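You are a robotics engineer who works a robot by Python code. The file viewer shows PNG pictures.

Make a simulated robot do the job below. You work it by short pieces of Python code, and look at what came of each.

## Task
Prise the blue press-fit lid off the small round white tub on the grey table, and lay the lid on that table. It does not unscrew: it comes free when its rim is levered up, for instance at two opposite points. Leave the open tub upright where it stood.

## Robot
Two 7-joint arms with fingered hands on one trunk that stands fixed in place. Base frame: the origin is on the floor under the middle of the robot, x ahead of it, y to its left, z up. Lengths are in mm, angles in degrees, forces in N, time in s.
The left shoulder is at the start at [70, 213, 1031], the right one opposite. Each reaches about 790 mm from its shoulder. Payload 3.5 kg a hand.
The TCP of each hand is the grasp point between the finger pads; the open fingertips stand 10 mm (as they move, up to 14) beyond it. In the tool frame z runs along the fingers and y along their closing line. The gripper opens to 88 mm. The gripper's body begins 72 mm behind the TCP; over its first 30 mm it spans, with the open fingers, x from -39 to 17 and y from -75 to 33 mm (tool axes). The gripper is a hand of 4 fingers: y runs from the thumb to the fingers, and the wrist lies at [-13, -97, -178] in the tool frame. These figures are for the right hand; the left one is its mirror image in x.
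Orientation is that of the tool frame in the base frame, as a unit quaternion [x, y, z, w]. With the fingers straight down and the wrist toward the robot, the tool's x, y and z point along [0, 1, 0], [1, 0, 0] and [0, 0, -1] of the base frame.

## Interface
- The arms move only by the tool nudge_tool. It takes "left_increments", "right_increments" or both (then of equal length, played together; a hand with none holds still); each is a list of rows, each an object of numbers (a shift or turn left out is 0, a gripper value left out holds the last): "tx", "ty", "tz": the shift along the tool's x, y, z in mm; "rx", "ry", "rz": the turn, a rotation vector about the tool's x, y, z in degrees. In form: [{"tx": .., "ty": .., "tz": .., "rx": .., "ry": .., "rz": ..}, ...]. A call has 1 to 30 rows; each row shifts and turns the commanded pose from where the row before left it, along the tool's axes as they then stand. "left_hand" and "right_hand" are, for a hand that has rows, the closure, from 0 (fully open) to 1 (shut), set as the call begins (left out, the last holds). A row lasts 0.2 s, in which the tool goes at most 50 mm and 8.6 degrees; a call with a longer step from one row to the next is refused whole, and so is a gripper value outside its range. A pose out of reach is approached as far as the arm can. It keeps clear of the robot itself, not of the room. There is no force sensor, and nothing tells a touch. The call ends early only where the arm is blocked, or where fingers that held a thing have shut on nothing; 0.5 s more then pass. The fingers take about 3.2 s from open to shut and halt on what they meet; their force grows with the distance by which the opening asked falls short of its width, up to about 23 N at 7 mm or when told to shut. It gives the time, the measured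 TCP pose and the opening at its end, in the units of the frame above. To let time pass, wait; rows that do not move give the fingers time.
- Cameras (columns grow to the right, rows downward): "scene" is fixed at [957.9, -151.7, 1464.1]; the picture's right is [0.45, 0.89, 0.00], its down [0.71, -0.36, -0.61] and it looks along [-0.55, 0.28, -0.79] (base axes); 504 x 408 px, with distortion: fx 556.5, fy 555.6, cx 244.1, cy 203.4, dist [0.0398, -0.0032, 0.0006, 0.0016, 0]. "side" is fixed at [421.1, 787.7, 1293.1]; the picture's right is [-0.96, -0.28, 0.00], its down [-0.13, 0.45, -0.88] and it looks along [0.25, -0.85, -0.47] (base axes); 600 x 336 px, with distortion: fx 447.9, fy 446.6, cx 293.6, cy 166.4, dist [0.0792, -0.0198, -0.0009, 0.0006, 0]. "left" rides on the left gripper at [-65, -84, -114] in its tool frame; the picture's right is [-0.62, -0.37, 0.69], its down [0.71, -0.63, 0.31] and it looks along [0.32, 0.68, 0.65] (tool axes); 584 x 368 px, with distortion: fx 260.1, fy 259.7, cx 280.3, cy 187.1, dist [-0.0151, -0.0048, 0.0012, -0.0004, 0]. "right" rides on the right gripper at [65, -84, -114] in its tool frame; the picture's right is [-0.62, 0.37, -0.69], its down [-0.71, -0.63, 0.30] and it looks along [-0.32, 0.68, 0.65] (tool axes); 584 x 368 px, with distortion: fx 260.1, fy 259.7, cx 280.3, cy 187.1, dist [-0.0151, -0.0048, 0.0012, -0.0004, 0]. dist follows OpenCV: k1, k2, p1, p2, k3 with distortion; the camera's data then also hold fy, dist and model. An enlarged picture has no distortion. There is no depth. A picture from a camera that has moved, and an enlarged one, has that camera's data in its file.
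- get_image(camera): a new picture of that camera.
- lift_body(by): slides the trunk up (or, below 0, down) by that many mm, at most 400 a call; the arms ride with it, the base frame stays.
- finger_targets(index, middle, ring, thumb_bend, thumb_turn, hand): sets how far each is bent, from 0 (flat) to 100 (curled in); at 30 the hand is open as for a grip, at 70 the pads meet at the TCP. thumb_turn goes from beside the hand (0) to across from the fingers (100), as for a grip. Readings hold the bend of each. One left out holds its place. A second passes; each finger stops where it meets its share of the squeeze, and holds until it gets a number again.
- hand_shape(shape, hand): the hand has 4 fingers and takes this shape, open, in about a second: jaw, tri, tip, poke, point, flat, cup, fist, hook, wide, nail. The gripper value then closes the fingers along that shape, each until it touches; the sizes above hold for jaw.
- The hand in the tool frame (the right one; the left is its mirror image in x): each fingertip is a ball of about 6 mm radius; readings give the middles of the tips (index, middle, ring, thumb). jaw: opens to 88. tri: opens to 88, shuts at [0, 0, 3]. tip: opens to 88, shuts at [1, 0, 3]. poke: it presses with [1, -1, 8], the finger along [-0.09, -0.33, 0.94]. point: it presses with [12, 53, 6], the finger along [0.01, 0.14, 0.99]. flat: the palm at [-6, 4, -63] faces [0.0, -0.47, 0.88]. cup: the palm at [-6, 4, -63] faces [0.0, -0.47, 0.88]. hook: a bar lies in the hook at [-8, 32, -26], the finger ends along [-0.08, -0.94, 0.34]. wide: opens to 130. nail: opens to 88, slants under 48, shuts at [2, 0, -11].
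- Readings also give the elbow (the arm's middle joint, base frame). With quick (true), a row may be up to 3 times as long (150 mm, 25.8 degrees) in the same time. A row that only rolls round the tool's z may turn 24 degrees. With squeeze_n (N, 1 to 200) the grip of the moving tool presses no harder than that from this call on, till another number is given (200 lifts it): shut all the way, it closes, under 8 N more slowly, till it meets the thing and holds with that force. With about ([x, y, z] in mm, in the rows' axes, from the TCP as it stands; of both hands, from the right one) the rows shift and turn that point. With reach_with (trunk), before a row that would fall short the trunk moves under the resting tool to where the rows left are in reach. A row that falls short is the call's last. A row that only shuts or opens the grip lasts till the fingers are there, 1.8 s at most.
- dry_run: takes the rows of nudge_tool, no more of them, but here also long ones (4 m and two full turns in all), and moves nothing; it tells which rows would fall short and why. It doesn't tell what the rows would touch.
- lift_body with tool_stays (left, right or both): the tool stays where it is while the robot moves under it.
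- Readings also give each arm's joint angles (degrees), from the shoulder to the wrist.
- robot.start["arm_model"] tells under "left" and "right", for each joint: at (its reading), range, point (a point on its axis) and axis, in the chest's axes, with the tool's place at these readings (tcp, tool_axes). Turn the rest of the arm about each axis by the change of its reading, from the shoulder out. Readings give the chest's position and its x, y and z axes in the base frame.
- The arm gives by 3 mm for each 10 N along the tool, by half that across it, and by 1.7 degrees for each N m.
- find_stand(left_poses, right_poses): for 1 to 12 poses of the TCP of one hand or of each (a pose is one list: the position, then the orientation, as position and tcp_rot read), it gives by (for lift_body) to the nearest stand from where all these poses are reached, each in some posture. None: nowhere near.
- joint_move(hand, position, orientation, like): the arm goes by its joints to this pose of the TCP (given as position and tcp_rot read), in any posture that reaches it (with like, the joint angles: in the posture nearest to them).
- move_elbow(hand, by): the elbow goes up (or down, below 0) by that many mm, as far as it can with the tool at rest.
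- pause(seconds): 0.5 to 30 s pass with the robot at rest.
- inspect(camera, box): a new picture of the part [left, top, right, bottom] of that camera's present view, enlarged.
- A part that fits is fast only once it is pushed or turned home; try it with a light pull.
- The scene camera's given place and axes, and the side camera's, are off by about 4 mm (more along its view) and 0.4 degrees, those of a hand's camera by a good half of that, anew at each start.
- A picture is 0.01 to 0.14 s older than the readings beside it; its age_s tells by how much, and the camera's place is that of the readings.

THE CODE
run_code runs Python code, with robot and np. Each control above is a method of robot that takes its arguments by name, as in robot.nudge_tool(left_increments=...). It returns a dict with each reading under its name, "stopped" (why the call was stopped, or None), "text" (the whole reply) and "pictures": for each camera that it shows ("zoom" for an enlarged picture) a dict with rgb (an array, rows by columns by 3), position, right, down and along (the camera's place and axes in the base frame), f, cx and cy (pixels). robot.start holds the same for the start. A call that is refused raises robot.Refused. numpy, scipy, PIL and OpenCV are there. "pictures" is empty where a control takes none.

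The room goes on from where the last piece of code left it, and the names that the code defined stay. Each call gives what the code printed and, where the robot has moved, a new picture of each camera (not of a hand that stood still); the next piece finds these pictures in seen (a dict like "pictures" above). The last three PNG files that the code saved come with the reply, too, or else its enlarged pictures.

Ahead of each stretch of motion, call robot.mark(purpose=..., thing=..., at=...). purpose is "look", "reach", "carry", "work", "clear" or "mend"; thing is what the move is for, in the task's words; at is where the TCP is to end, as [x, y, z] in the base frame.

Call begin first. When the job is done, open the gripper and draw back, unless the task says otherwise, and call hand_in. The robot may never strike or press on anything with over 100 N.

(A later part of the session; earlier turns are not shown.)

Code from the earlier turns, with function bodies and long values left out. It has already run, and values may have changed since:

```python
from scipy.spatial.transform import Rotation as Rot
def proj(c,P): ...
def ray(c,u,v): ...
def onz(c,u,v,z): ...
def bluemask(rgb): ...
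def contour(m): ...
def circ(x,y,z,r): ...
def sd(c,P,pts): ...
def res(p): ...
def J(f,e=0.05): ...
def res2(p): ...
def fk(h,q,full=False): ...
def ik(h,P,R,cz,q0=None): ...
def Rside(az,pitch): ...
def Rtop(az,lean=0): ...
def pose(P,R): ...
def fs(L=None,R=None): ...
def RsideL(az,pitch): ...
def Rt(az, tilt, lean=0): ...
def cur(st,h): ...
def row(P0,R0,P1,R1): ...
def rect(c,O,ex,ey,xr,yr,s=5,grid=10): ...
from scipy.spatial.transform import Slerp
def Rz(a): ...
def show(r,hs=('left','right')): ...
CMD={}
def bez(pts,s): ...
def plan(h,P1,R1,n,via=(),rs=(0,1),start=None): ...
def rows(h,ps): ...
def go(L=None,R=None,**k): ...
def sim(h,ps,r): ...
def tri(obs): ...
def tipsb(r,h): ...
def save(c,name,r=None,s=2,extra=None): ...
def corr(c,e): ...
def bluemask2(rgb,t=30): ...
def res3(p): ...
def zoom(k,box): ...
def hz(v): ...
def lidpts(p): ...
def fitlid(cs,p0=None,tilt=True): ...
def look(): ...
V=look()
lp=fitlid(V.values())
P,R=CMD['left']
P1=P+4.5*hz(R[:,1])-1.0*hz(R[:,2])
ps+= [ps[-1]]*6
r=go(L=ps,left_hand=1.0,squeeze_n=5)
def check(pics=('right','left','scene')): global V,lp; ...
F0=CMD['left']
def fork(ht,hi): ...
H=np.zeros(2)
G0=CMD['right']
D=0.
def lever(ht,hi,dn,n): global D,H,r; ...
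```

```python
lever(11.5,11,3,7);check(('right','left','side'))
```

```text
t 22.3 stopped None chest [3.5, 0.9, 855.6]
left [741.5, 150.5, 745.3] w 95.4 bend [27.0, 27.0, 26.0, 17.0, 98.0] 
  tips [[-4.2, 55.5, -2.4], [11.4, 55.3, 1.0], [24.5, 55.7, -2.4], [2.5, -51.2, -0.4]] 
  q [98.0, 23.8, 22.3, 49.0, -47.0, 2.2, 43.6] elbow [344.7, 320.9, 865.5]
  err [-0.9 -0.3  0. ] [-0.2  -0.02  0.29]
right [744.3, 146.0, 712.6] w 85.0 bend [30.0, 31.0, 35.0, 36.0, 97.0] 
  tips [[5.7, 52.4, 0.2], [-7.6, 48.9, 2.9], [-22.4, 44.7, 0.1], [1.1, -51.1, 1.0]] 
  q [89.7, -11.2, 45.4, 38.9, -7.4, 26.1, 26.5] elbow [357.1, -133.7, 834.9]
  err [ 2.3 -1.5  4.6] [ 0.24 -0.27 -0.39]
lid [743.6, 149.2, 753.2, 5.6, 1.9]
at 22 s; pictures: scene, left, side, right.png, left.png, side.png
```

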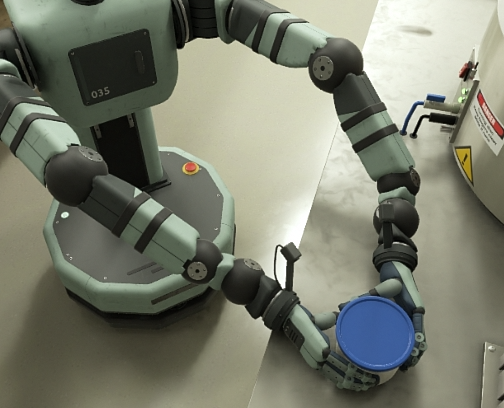

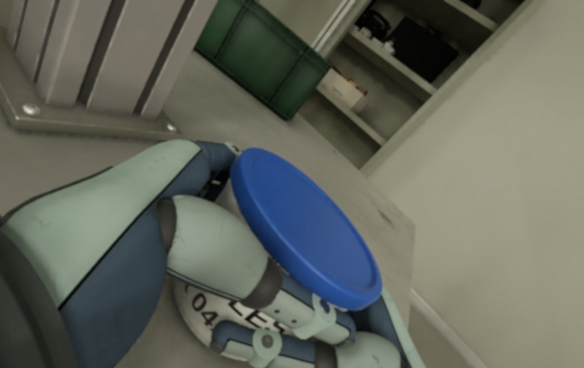

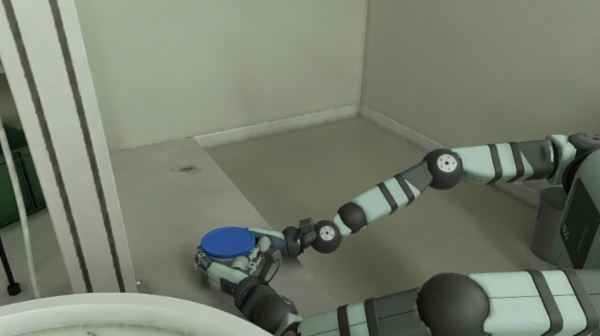

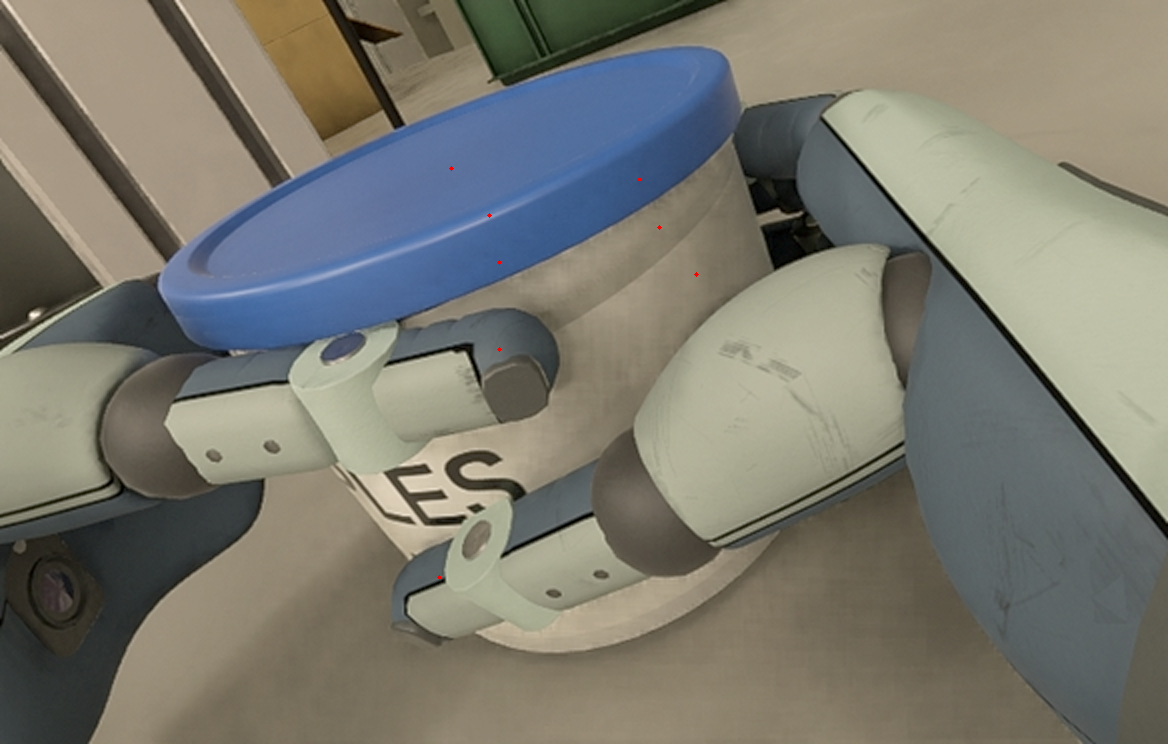

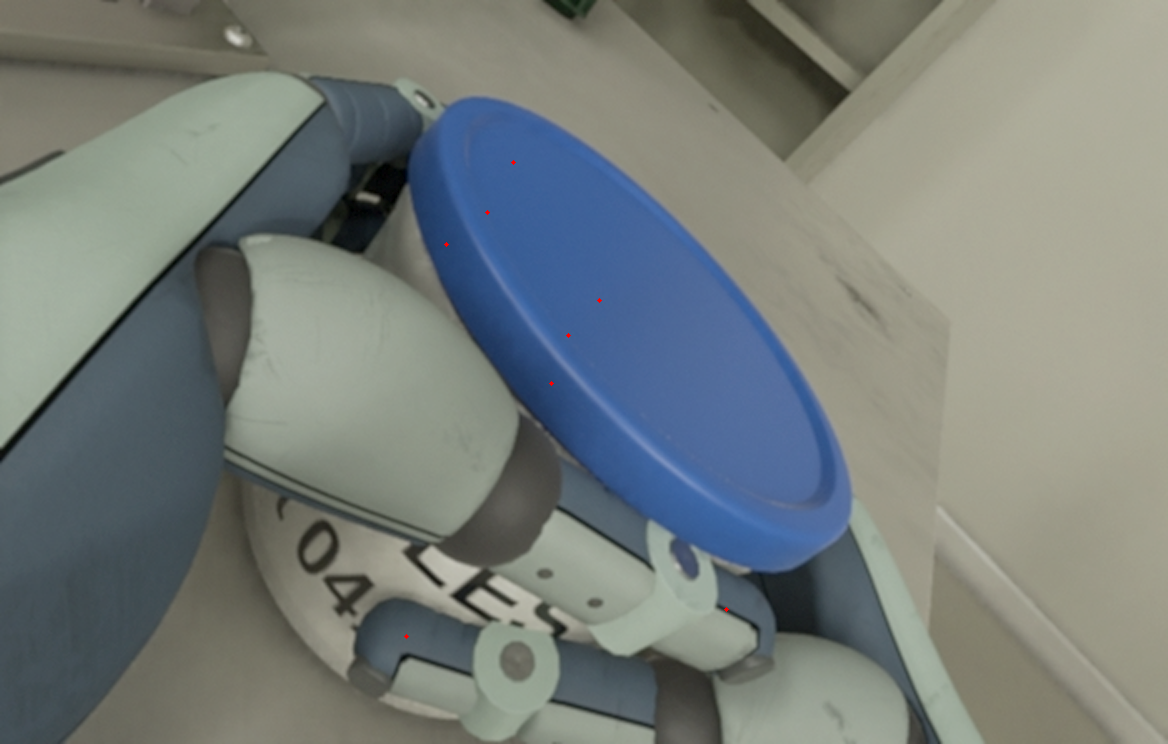

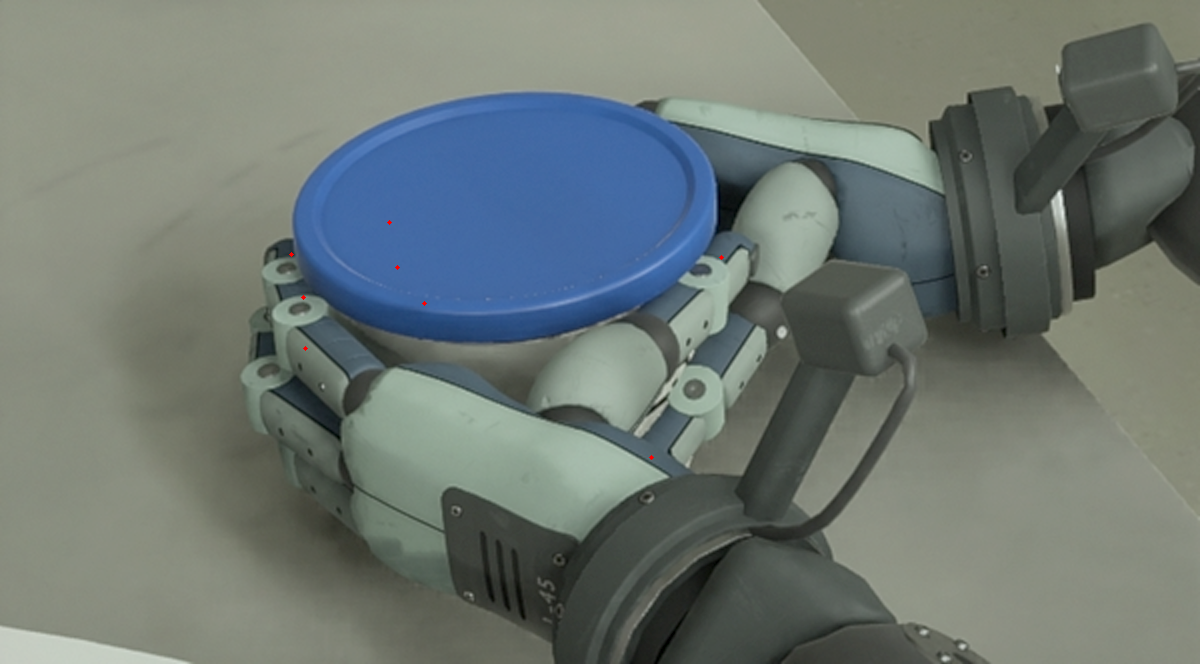

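```python
P,R=CMD['left'];P1=P-[0,0,3]
robot.mark(purpose='clear',thing='rim of the blue lid',at=[float(v) for v in P1])
r=go(L=plan('left',P1,R,3),left_hand=0.0);show(r);check(('right','left','side'))
```

```text
t 24.4 stopped None chest [3.0, 0.7, 855.6]
left [743.5, 149.9, 742.4] w 130.1 bend [13.0, 15.0, 12.0, 0.0, 100.0] 
  tips [[-4.8, 69.3, -12.0], [10.0, 71.2, -11.0], [23.8, 71.9, -14.2], [-0.3, -71.6, -13.1]] 
  q [97.4, 23.6, 22.5, 48.2, -46.8, 2.0, 43.8] elbow [349.1, 319.9, 867.7]
  err [ 1.1 -0.9  0.1] [-0.1   0.11  0.29]
right [743.4, 145.7, 711.5] w 84.7 bend [29.0, 31.0, 34.0, 37.0, 97.0] 
  tips [[5.7, 52.4, 0.2], [-7.6, 48.9, 2.9], [-21.3, 45.4, 1.2], [1.1, -51.1, 1.0]] 
  q [89.6, -11.3, 45.3, 38.8, -7.3, 25.9, 26.4] elbow [355.0, -134.6, 833.7]
  err [ 1.4 -1.8  3.5] [ 0.13 -0.22 -0.14]
lid [743.4, 149.6, 749.0, 1.5, 0.1]
at 24 s; pictures: scene, left, side, right.png, left.png, side.png
```

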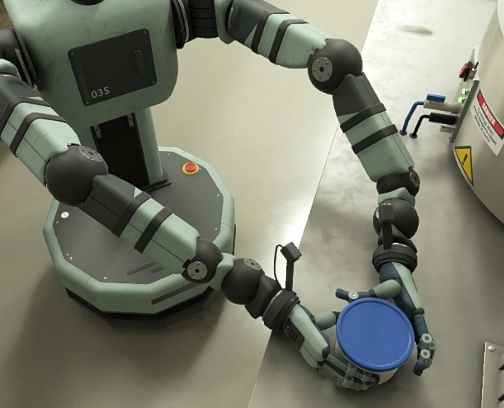

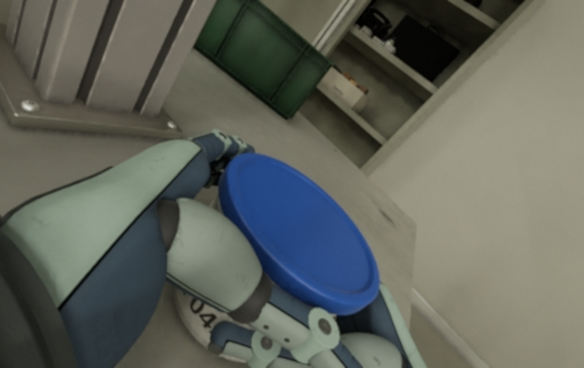

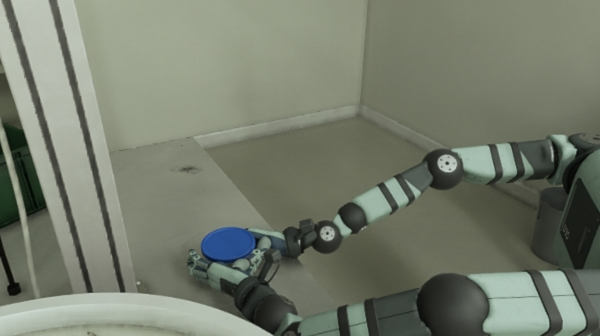

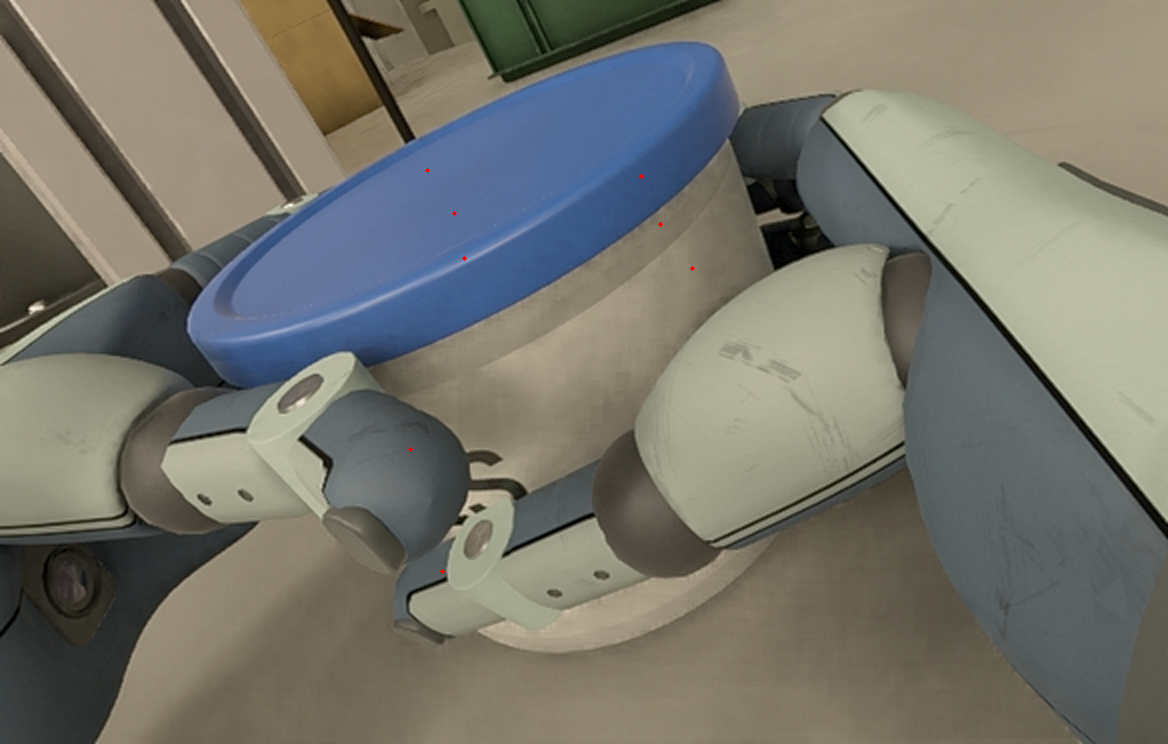

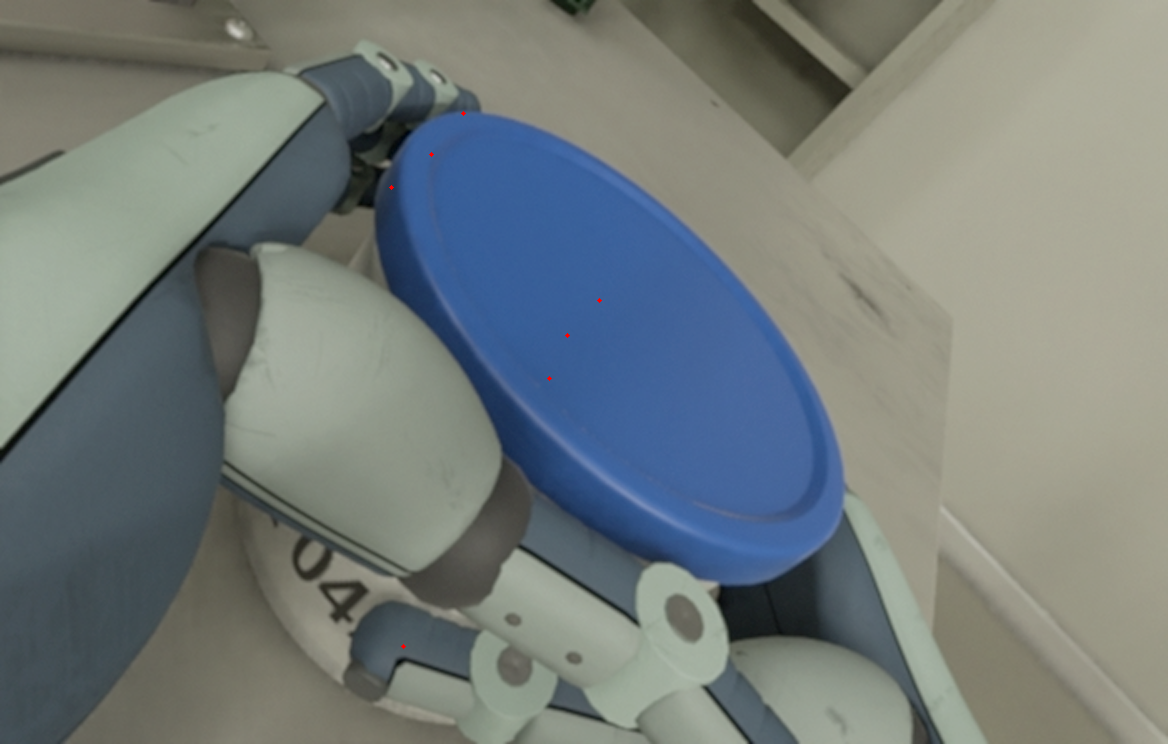

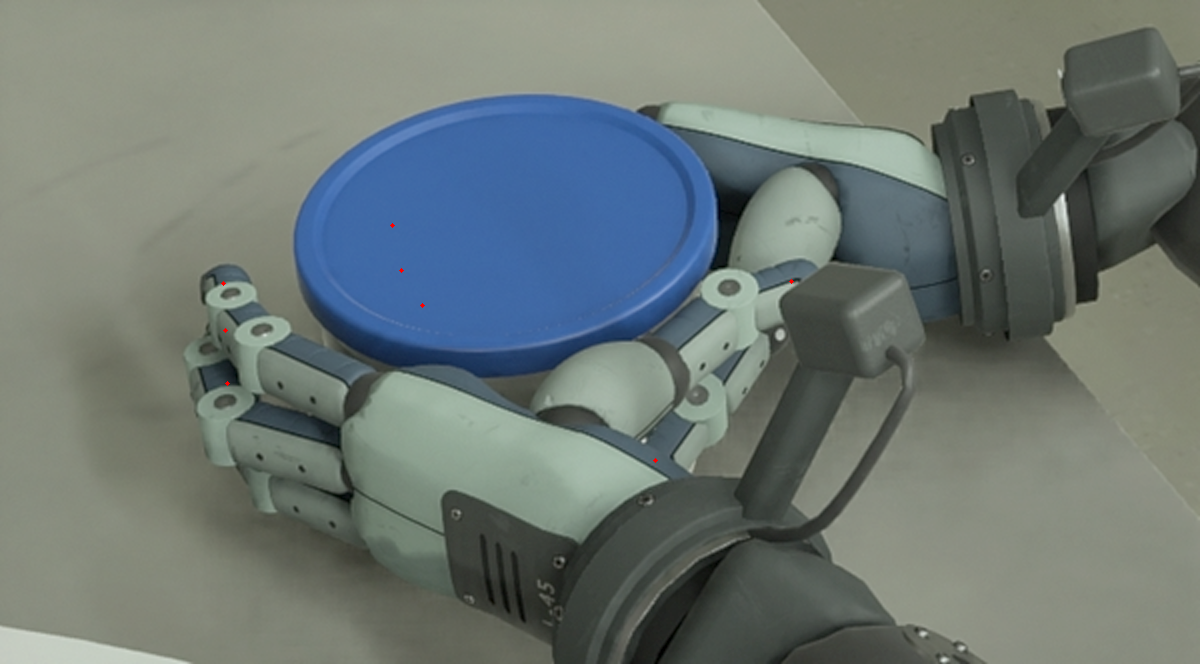

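```python
def Rx(a): return Rot.from_euler('x',a,degrees=True).as_matrix()
LC=np.array([lp[0],lp[1],lp[2]+4.4])
RT=RsideL(-73,81)@Rx(4.5)
cl=np.array([4.5,9.5,-4.3])
PT=LC-RT@cl
print(PT,(PT+np.array([[-5,66,-8.5],[9,67.5,-8],[23,65,-10],[0,-49,1.5]])@RT.T).round(1))
def chain(*ps):
    o=[]
    for a,b in zip(ps[:-1],ps[1:]): o+=list(np.linspace(a,b,5))
    return o
HS=np.array(chain([-3,-29,-62,12],[-1,-40,-47,9],[0,-56.5,-23,7],[0,-72,-13,7])+chain([-8,24,-67,8],[-6,53,-42,7],[-5,65,-25,6.5],[-5,70,-12,6])+chain([9,25,-69,8],[9,56,-44,7],[9,68,-24,6.5],[9,71,-11,6])+chain([26,22,-67,8],[24,53,-42,7],[23,66,-25,6.5],[23,71,-13,6])+chain([-8,12,-68,11],[-8,-45,-90,13])+chain([27,12,-68,11],[27,-45,-88,14]))
def clear(P,R):
    X=P+HS[:,:3]@R.T;dr=np.linalg.norm(X[:,:2]-LC[:2],axis=1)-52;dz=X[:,2]-759
    d=np.hypot(np.maximum(dr,0),np.maximum(dz,0))-HS[:,3];return d.min().round(1)
P0,R0=CMD['left'];c0=R0.T@(LC-P0);sl=Slerp([0,1],Rot.from_matrix([R0,RT]));n=15;ps=[]
for i in range(1,n+1):
    u=i/n;v=np.clip((u-0.03)/0.92,0,1);s_=0.3*v+0.7*(3*v*v-2*v**3);R=sl(s_).as_matrix()
    c=c0+(cl-c0)*u**2+np.array([0,-3,20])*np.sin(np.pi*u)**0.8
    ps.append((LC-R@c,R))
ps[-1]=(PT,RT)
print(clear(P0,R0),[clear(*p) for p in ps]);sim('left',ps,r)
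print(max(np.linalg.norm([x['rx'],x['ry'],x['rz']]) for x in rows('left',ps)))
print(robot.dry_run(left_increments=rows('left',ps+[(PT+[0,0,12],RT),(PT+[-3,3,24],RT)]))['text'])
```

```text
[735.52369816 141.92776203 750.60926655] [[800.4 157.1 754.6]
 [797.8 170.7 751.8]
 [791.4 183.6 751.8]
 [688.6 128.  752.9]]
0.9 [np.float64(3.9), np.float64(6.1), np.float64(7.8), np.float64(9.0), np.float64(10.4), np.float64(13.1), np.float64(16.6), np.float64(19.6), np.float64(19.2), np.float64(17.7), np.float64(15.7), np.float64(13.2), np.float64(10.1), np.float64(6.6), np.float64(2.6)]
[ 96.  24.  23.  45. -47.  -0.  45.] 0.0 elb [346. 321. 860.] j5 [541. 344. 753.] tipR 72.0 z 717.0
[ 99.  24.  20.  47. -45.  -2.  44.] 0.0 elb [345. 323. 872.] j5 [541. 347. 767.] tipR 73.0 z 719.0
[102.  24.  17.  49. -43.  -4.  43.] 0.0 elb [343. 323. 889.] j5 [541. 348. 787.] tipR 74.0 z 722.0
[106.  22.  14.  51. -40.  -6.  42.] 0.0 elb [342. 319. 908.] j5 [541. 346. 811.] tipR 74.0 z 727.0
[111.  20.  10.  53. -36.  -9.  42.] 0.0 elb [340. 311. 928.] j5 [543. 340. 837.] tipR 75.0 z 733.0
[114.  18.   7.  53. -33. -13.  42.] 0.0 elb [339. 299. 945.] j5 [545. 328. 864.] tipR 75.0 z 739.0
[117.  14.   4.  52. -29. -17.  41.] 0.0 elb [339. 284. 959.] j5 [549. 312. 889.] tipR 74.0 z 746.0
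[118.  10.   1.  50. -26. -22.  41.] 0.0 elb [339. 266. 969.] j5 [553. 293. 911.] tipR 73.0 z 752.0
[119.   7.  -2.  48. -23. -27.  41.] 0.0 elb [340. 248. 973.] j5 [558. 271. 929.] tipR 72.0 z 758.0
[118.   3.  -4.  44. -20. -33.  40.] 0.0 elb [342. 230. 972.] j5 [563. 248. 941.] tipR 71.0 z 762.0
[117.  -0.  -6.  40. -18. -38.  40.] 0.0 elb [345. 215. 966.] j5 [568. 226. 948.] tipR 71.0 z 764.0
[115.  -3.  -8.  35. -16. -43.  39.] 0.0 elb [348. 202. 958.] j5 [572. 206. 951.] tipR 69.0 z 765.0
[114.  -5. -10.  31. -14. -47.  38.] 0.0 elb [351. 193. 948.] j5 [574. 190. 950.] tipR 67.0 z 764.0
[112.  -6. -11.  29. -13. -49.  37.] 0.0 elb [353. 186. 942.] j5 [576. 178. 947.] tipR 65.0 z 760.0
[113.  -7. -12.  30. -12. -48.  38.] 0.0 elb [352. 182. 943.] j5 [575. 173. 944.] tipR 63.0 z 754.0
7.615097167456936
every row is in reach
left fingertips at the last pose, as now bent (base frame): [[801.0, 160.0, 782.0], [798.0, 175.0, 779.0], [795.0, 189.0, 779.0], [665.0, 125.0, 793.0]]
at 24 s; pictures: scene, side
```

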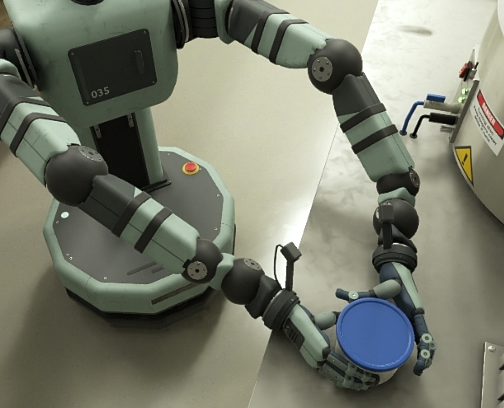

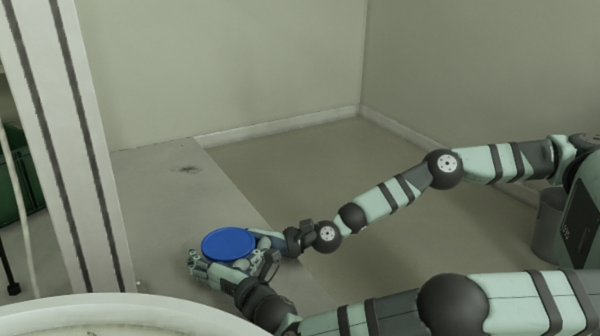

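```python
ps[-1]=(PT-[0,0,0.5],RT)
robot.mark(purpose='reach',thing='blue lid',at=[float(v) for v in ps[-1][0]])
r=go(L=ps);show(r);print(tipsb(r,'left').round(1))
def look():
    return dict(right=zoom('right',[80,70,420,368]),left=zoom('left',[160,115,440,368]),scene=zoom('scene',[305,270,445,408]),side=zoom('side',[170,200,300,300]))
V=look();print(fitlid([V['right']],lp).round(1).tolist())
for k in ('right','left','side'): save(V[k],k,r)
```

```text
t 28.5 stopped None chest [2.9, 0.2, 855.6]
left [736.2, 140.5, 750.9] w 130.1 bend [13.0, 15.0, 12.0, 0.0, 100.0] 
  tips [[-4.8, 69.3, -12.0], [10.0, 71.2, -11.0], [23.8, 71.9, -14.2], [-0.3, -71.6, -13.1]] 
  q [114.7, -7.8, -10.5, 34.0, -10.5, -46.8, 36.3] elbow [347.6, 178.0, 951.0]
  err [ 0.7 -1.4  0.8] [ 0.   -0.    0.33]
right [742.9, 147.4, 710.8] w 84.6 bend [29.0, 31.0, 34.0, 37.0, 97.0] 
  tips [[5.7, 52.4, 0.2], [-7.6, 48.9, 2.9], [-21.3, 45.4, 1.2], [1.1, -51.1, 1.0]] 
  q [89.6, -11.4, 45.3, 38.8, -7.3, 26.0, 26.4] elbow [357.5, -134.9, 833.5]
  err [ 0.9 -0.1  2.8] [ 0.01 -0.19 -0.18]
[[804.2 157.8 758.1]
 [801.6 172.1 754.7]
 [798.3 185.9 755.6]
 [668.3 122.1 769.4]]
[743.1, 150.4, 747.1, 0.0, 0.2]
at 29 s; pictures: scene, left, side, right.png, left.png, side.png
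```

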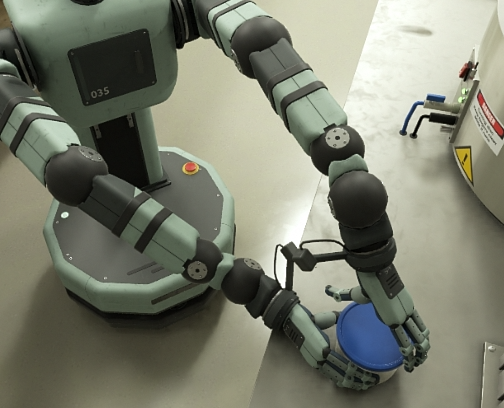

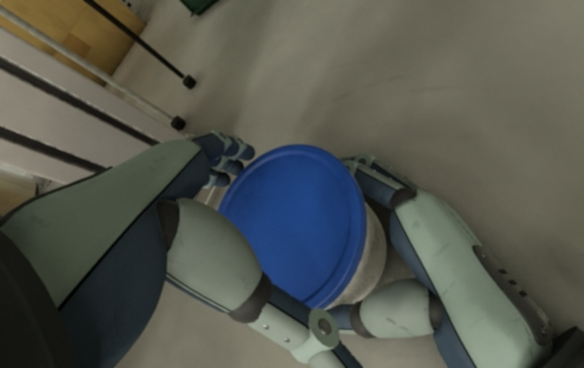

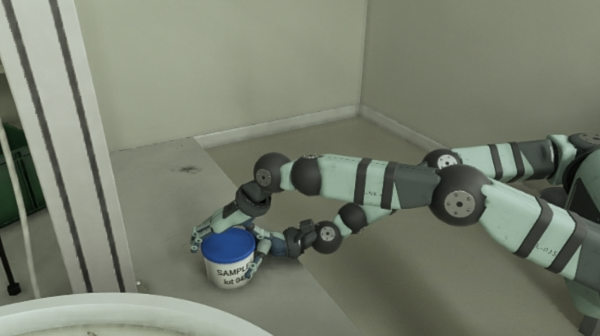

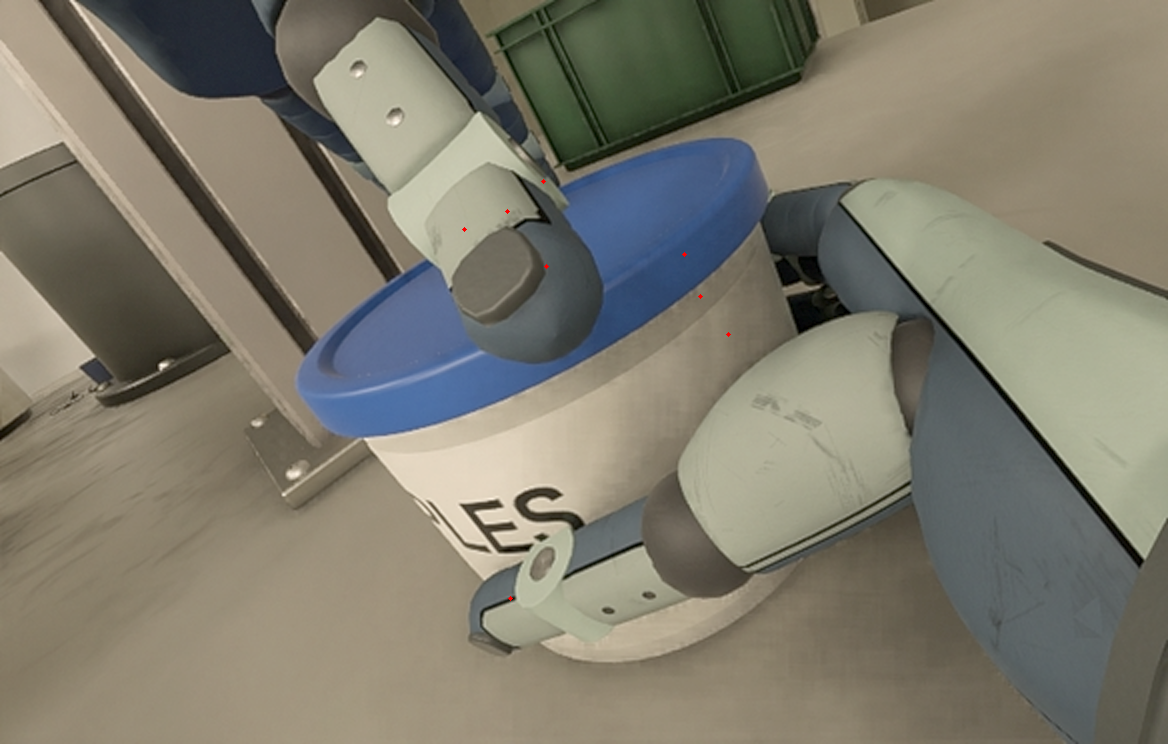

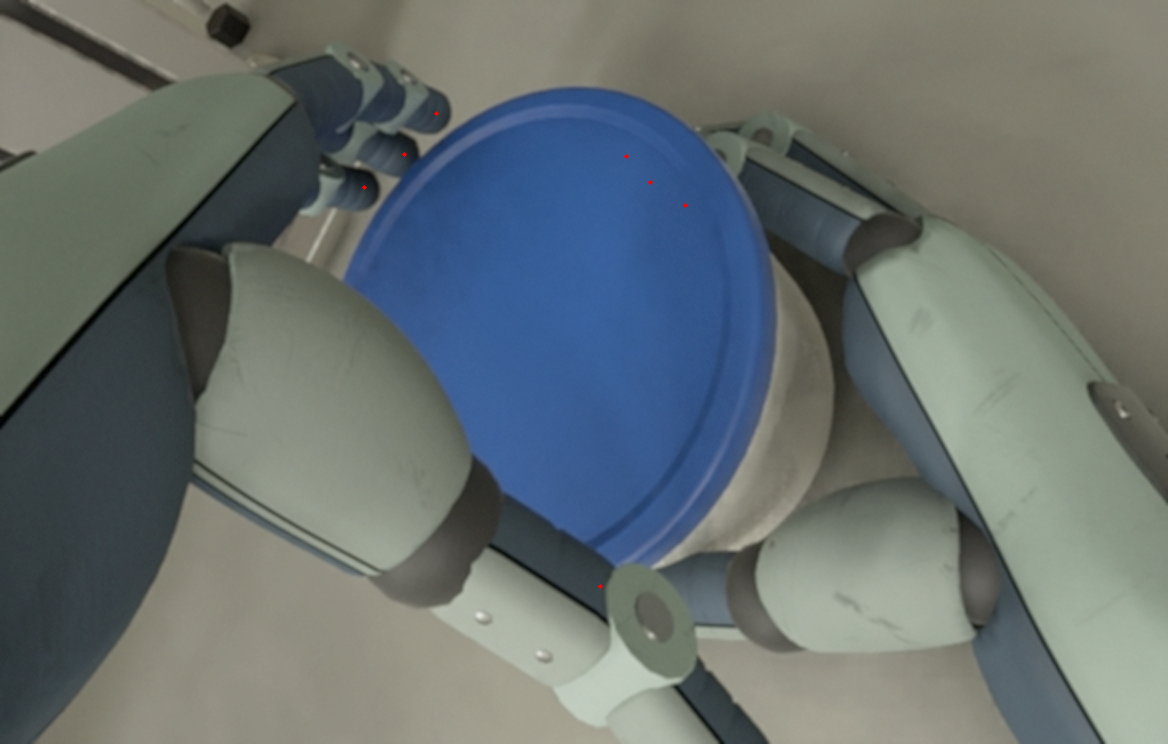

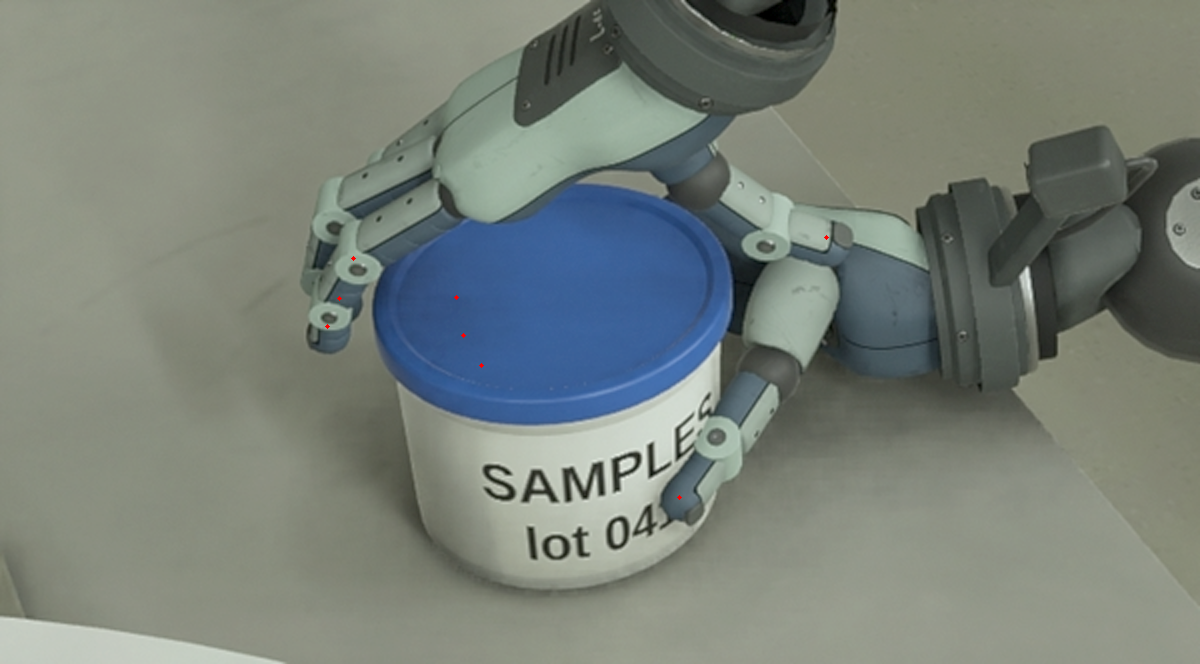

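```python
P,R=CMD['left'];P1=P+[-0.5,0.5,-2.8]
robot.mark(purpose='reach',thing='blue lid',at=[float(v) for v in P1])
r=go(L=[(P1,R)],squeeze_n=6)
r=robot.finger_targets(hand='left',index=22,middle=22,ring=22,thumb_bend=45,thumb_turn=97)
show(r,['left']);print(tipsb(r,'left').round(1))
V=look();print(fitlid([V['right']],lp).round(1).tolist())
for k in ('right','left','side'): save(V[k],k,r)
```

```text
t 30.3 stopped None chest [2.9, 0.2, 855.6]
left [735.6, 140.2, 748.0] w 110.9 bend [15.0, 17.0, 15.0, 17.0, 99.0] 
  tips [[-6.8, 68.4, -9.2], [10.3, 68.8, -6.7], [25.7, 68.0, -9.0], [-6.2, -57.2, -2.6]] 
  q [114.9, -7.9, -10.6, 34.8, -10.6, -46.1, 36.3] elbow [349.4, 176.7, 951.6]
  err [ 0.6 -2.2  0.7] [-0.   -0.02  0.17]
[[803.2 154.7 752.8]
 [798.6 170.5 747.7]
 [793.4 185.2 747.6]
 [682.8 118.6 755.9]]
[745.6, 153.6, 745.8, 0.6, 0.3]
at 30 s; pictures: scene, left, side, right.png, left.png, side.png
```

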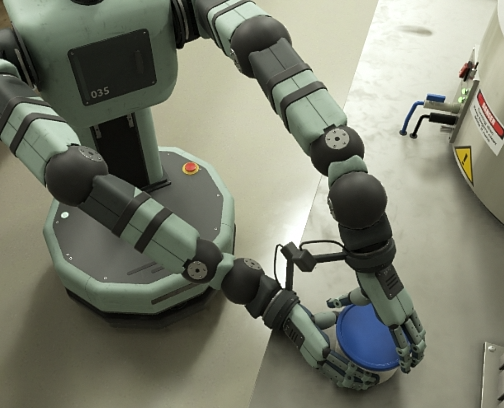

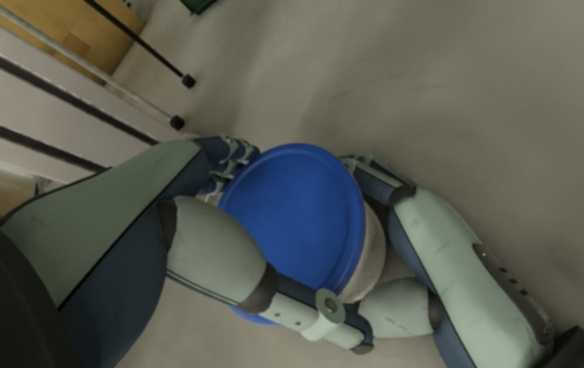

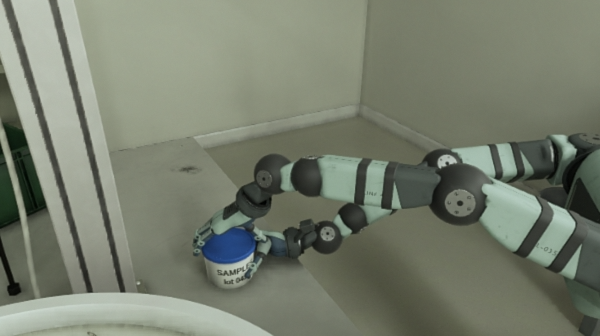

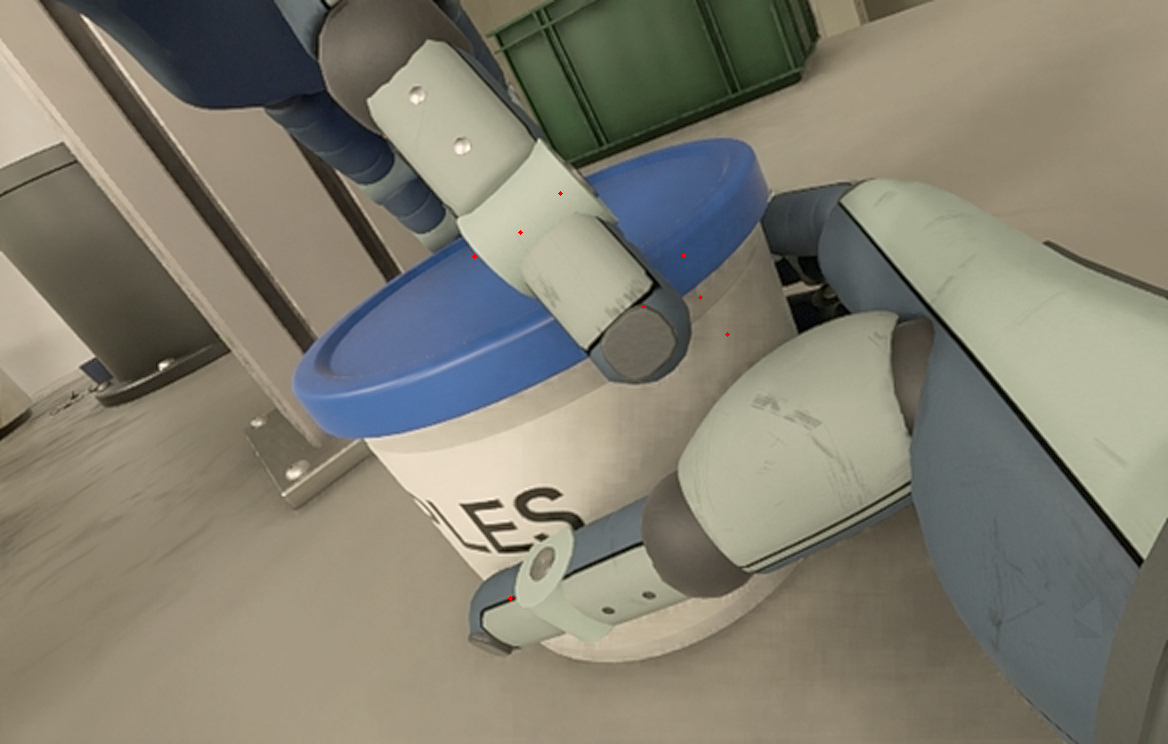

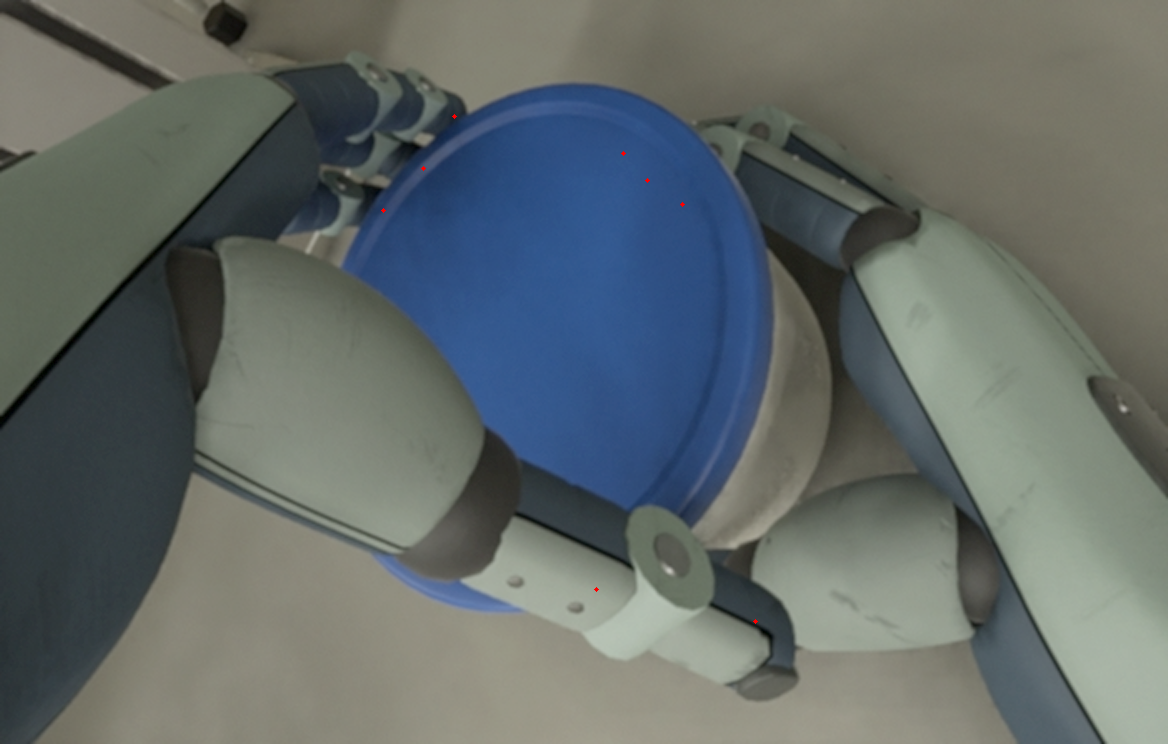

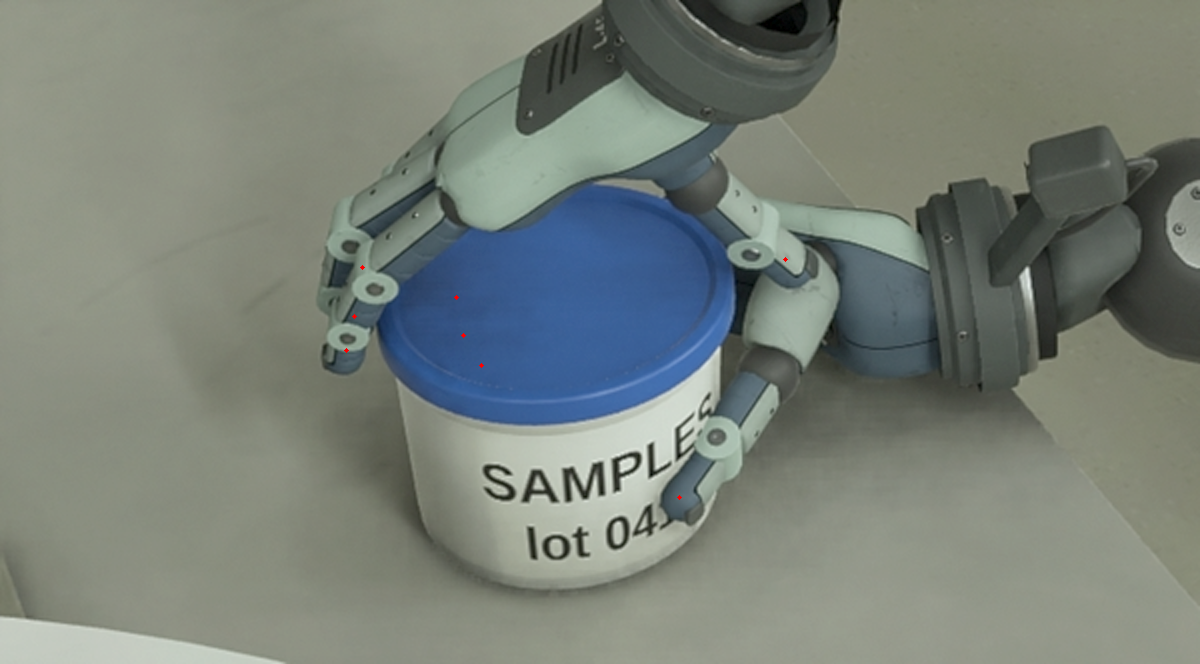

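```python
r=robot.get_image(camera='right')
if 'left_bend' not in r: r=robot.pause(seconds=0.5)
show(r,['left']);print(tipsb(r,'left').round(1))
V=look()
for k in ('right','left','side'): save(V[k],k,r)
```

```text
t 30.8 stopped None chest [2.9, 0.2, 855.6]
left [735.7, 140.3, 748.4] w 107.4 bend [14.0, 18.0, 17.0, 16.0, 100.0] 
  tips [[-6.9, 68.4, -7.8], [9.6, 67.5, -4.1], [24.6, 65.5, -7.1], [-3.5, -53.4, -0.1]] 
  q [114.9, -7.8, -10.6, 34.7, -10.5, -46.1, 36.2] elbow [349.4, 176.7, 951.6]
  err [ 0.7 -2.1  1.1] [ 0.09 -0.08  0.17]
[[803.3 154.5 752. ]
 [797.6 169.1 745.8]
 [791.4 183.3 746.6]
 [685.7 121.9 753.1]]
at 31 s; pictures: scene, left, side, right.png, left.png, side.png
```

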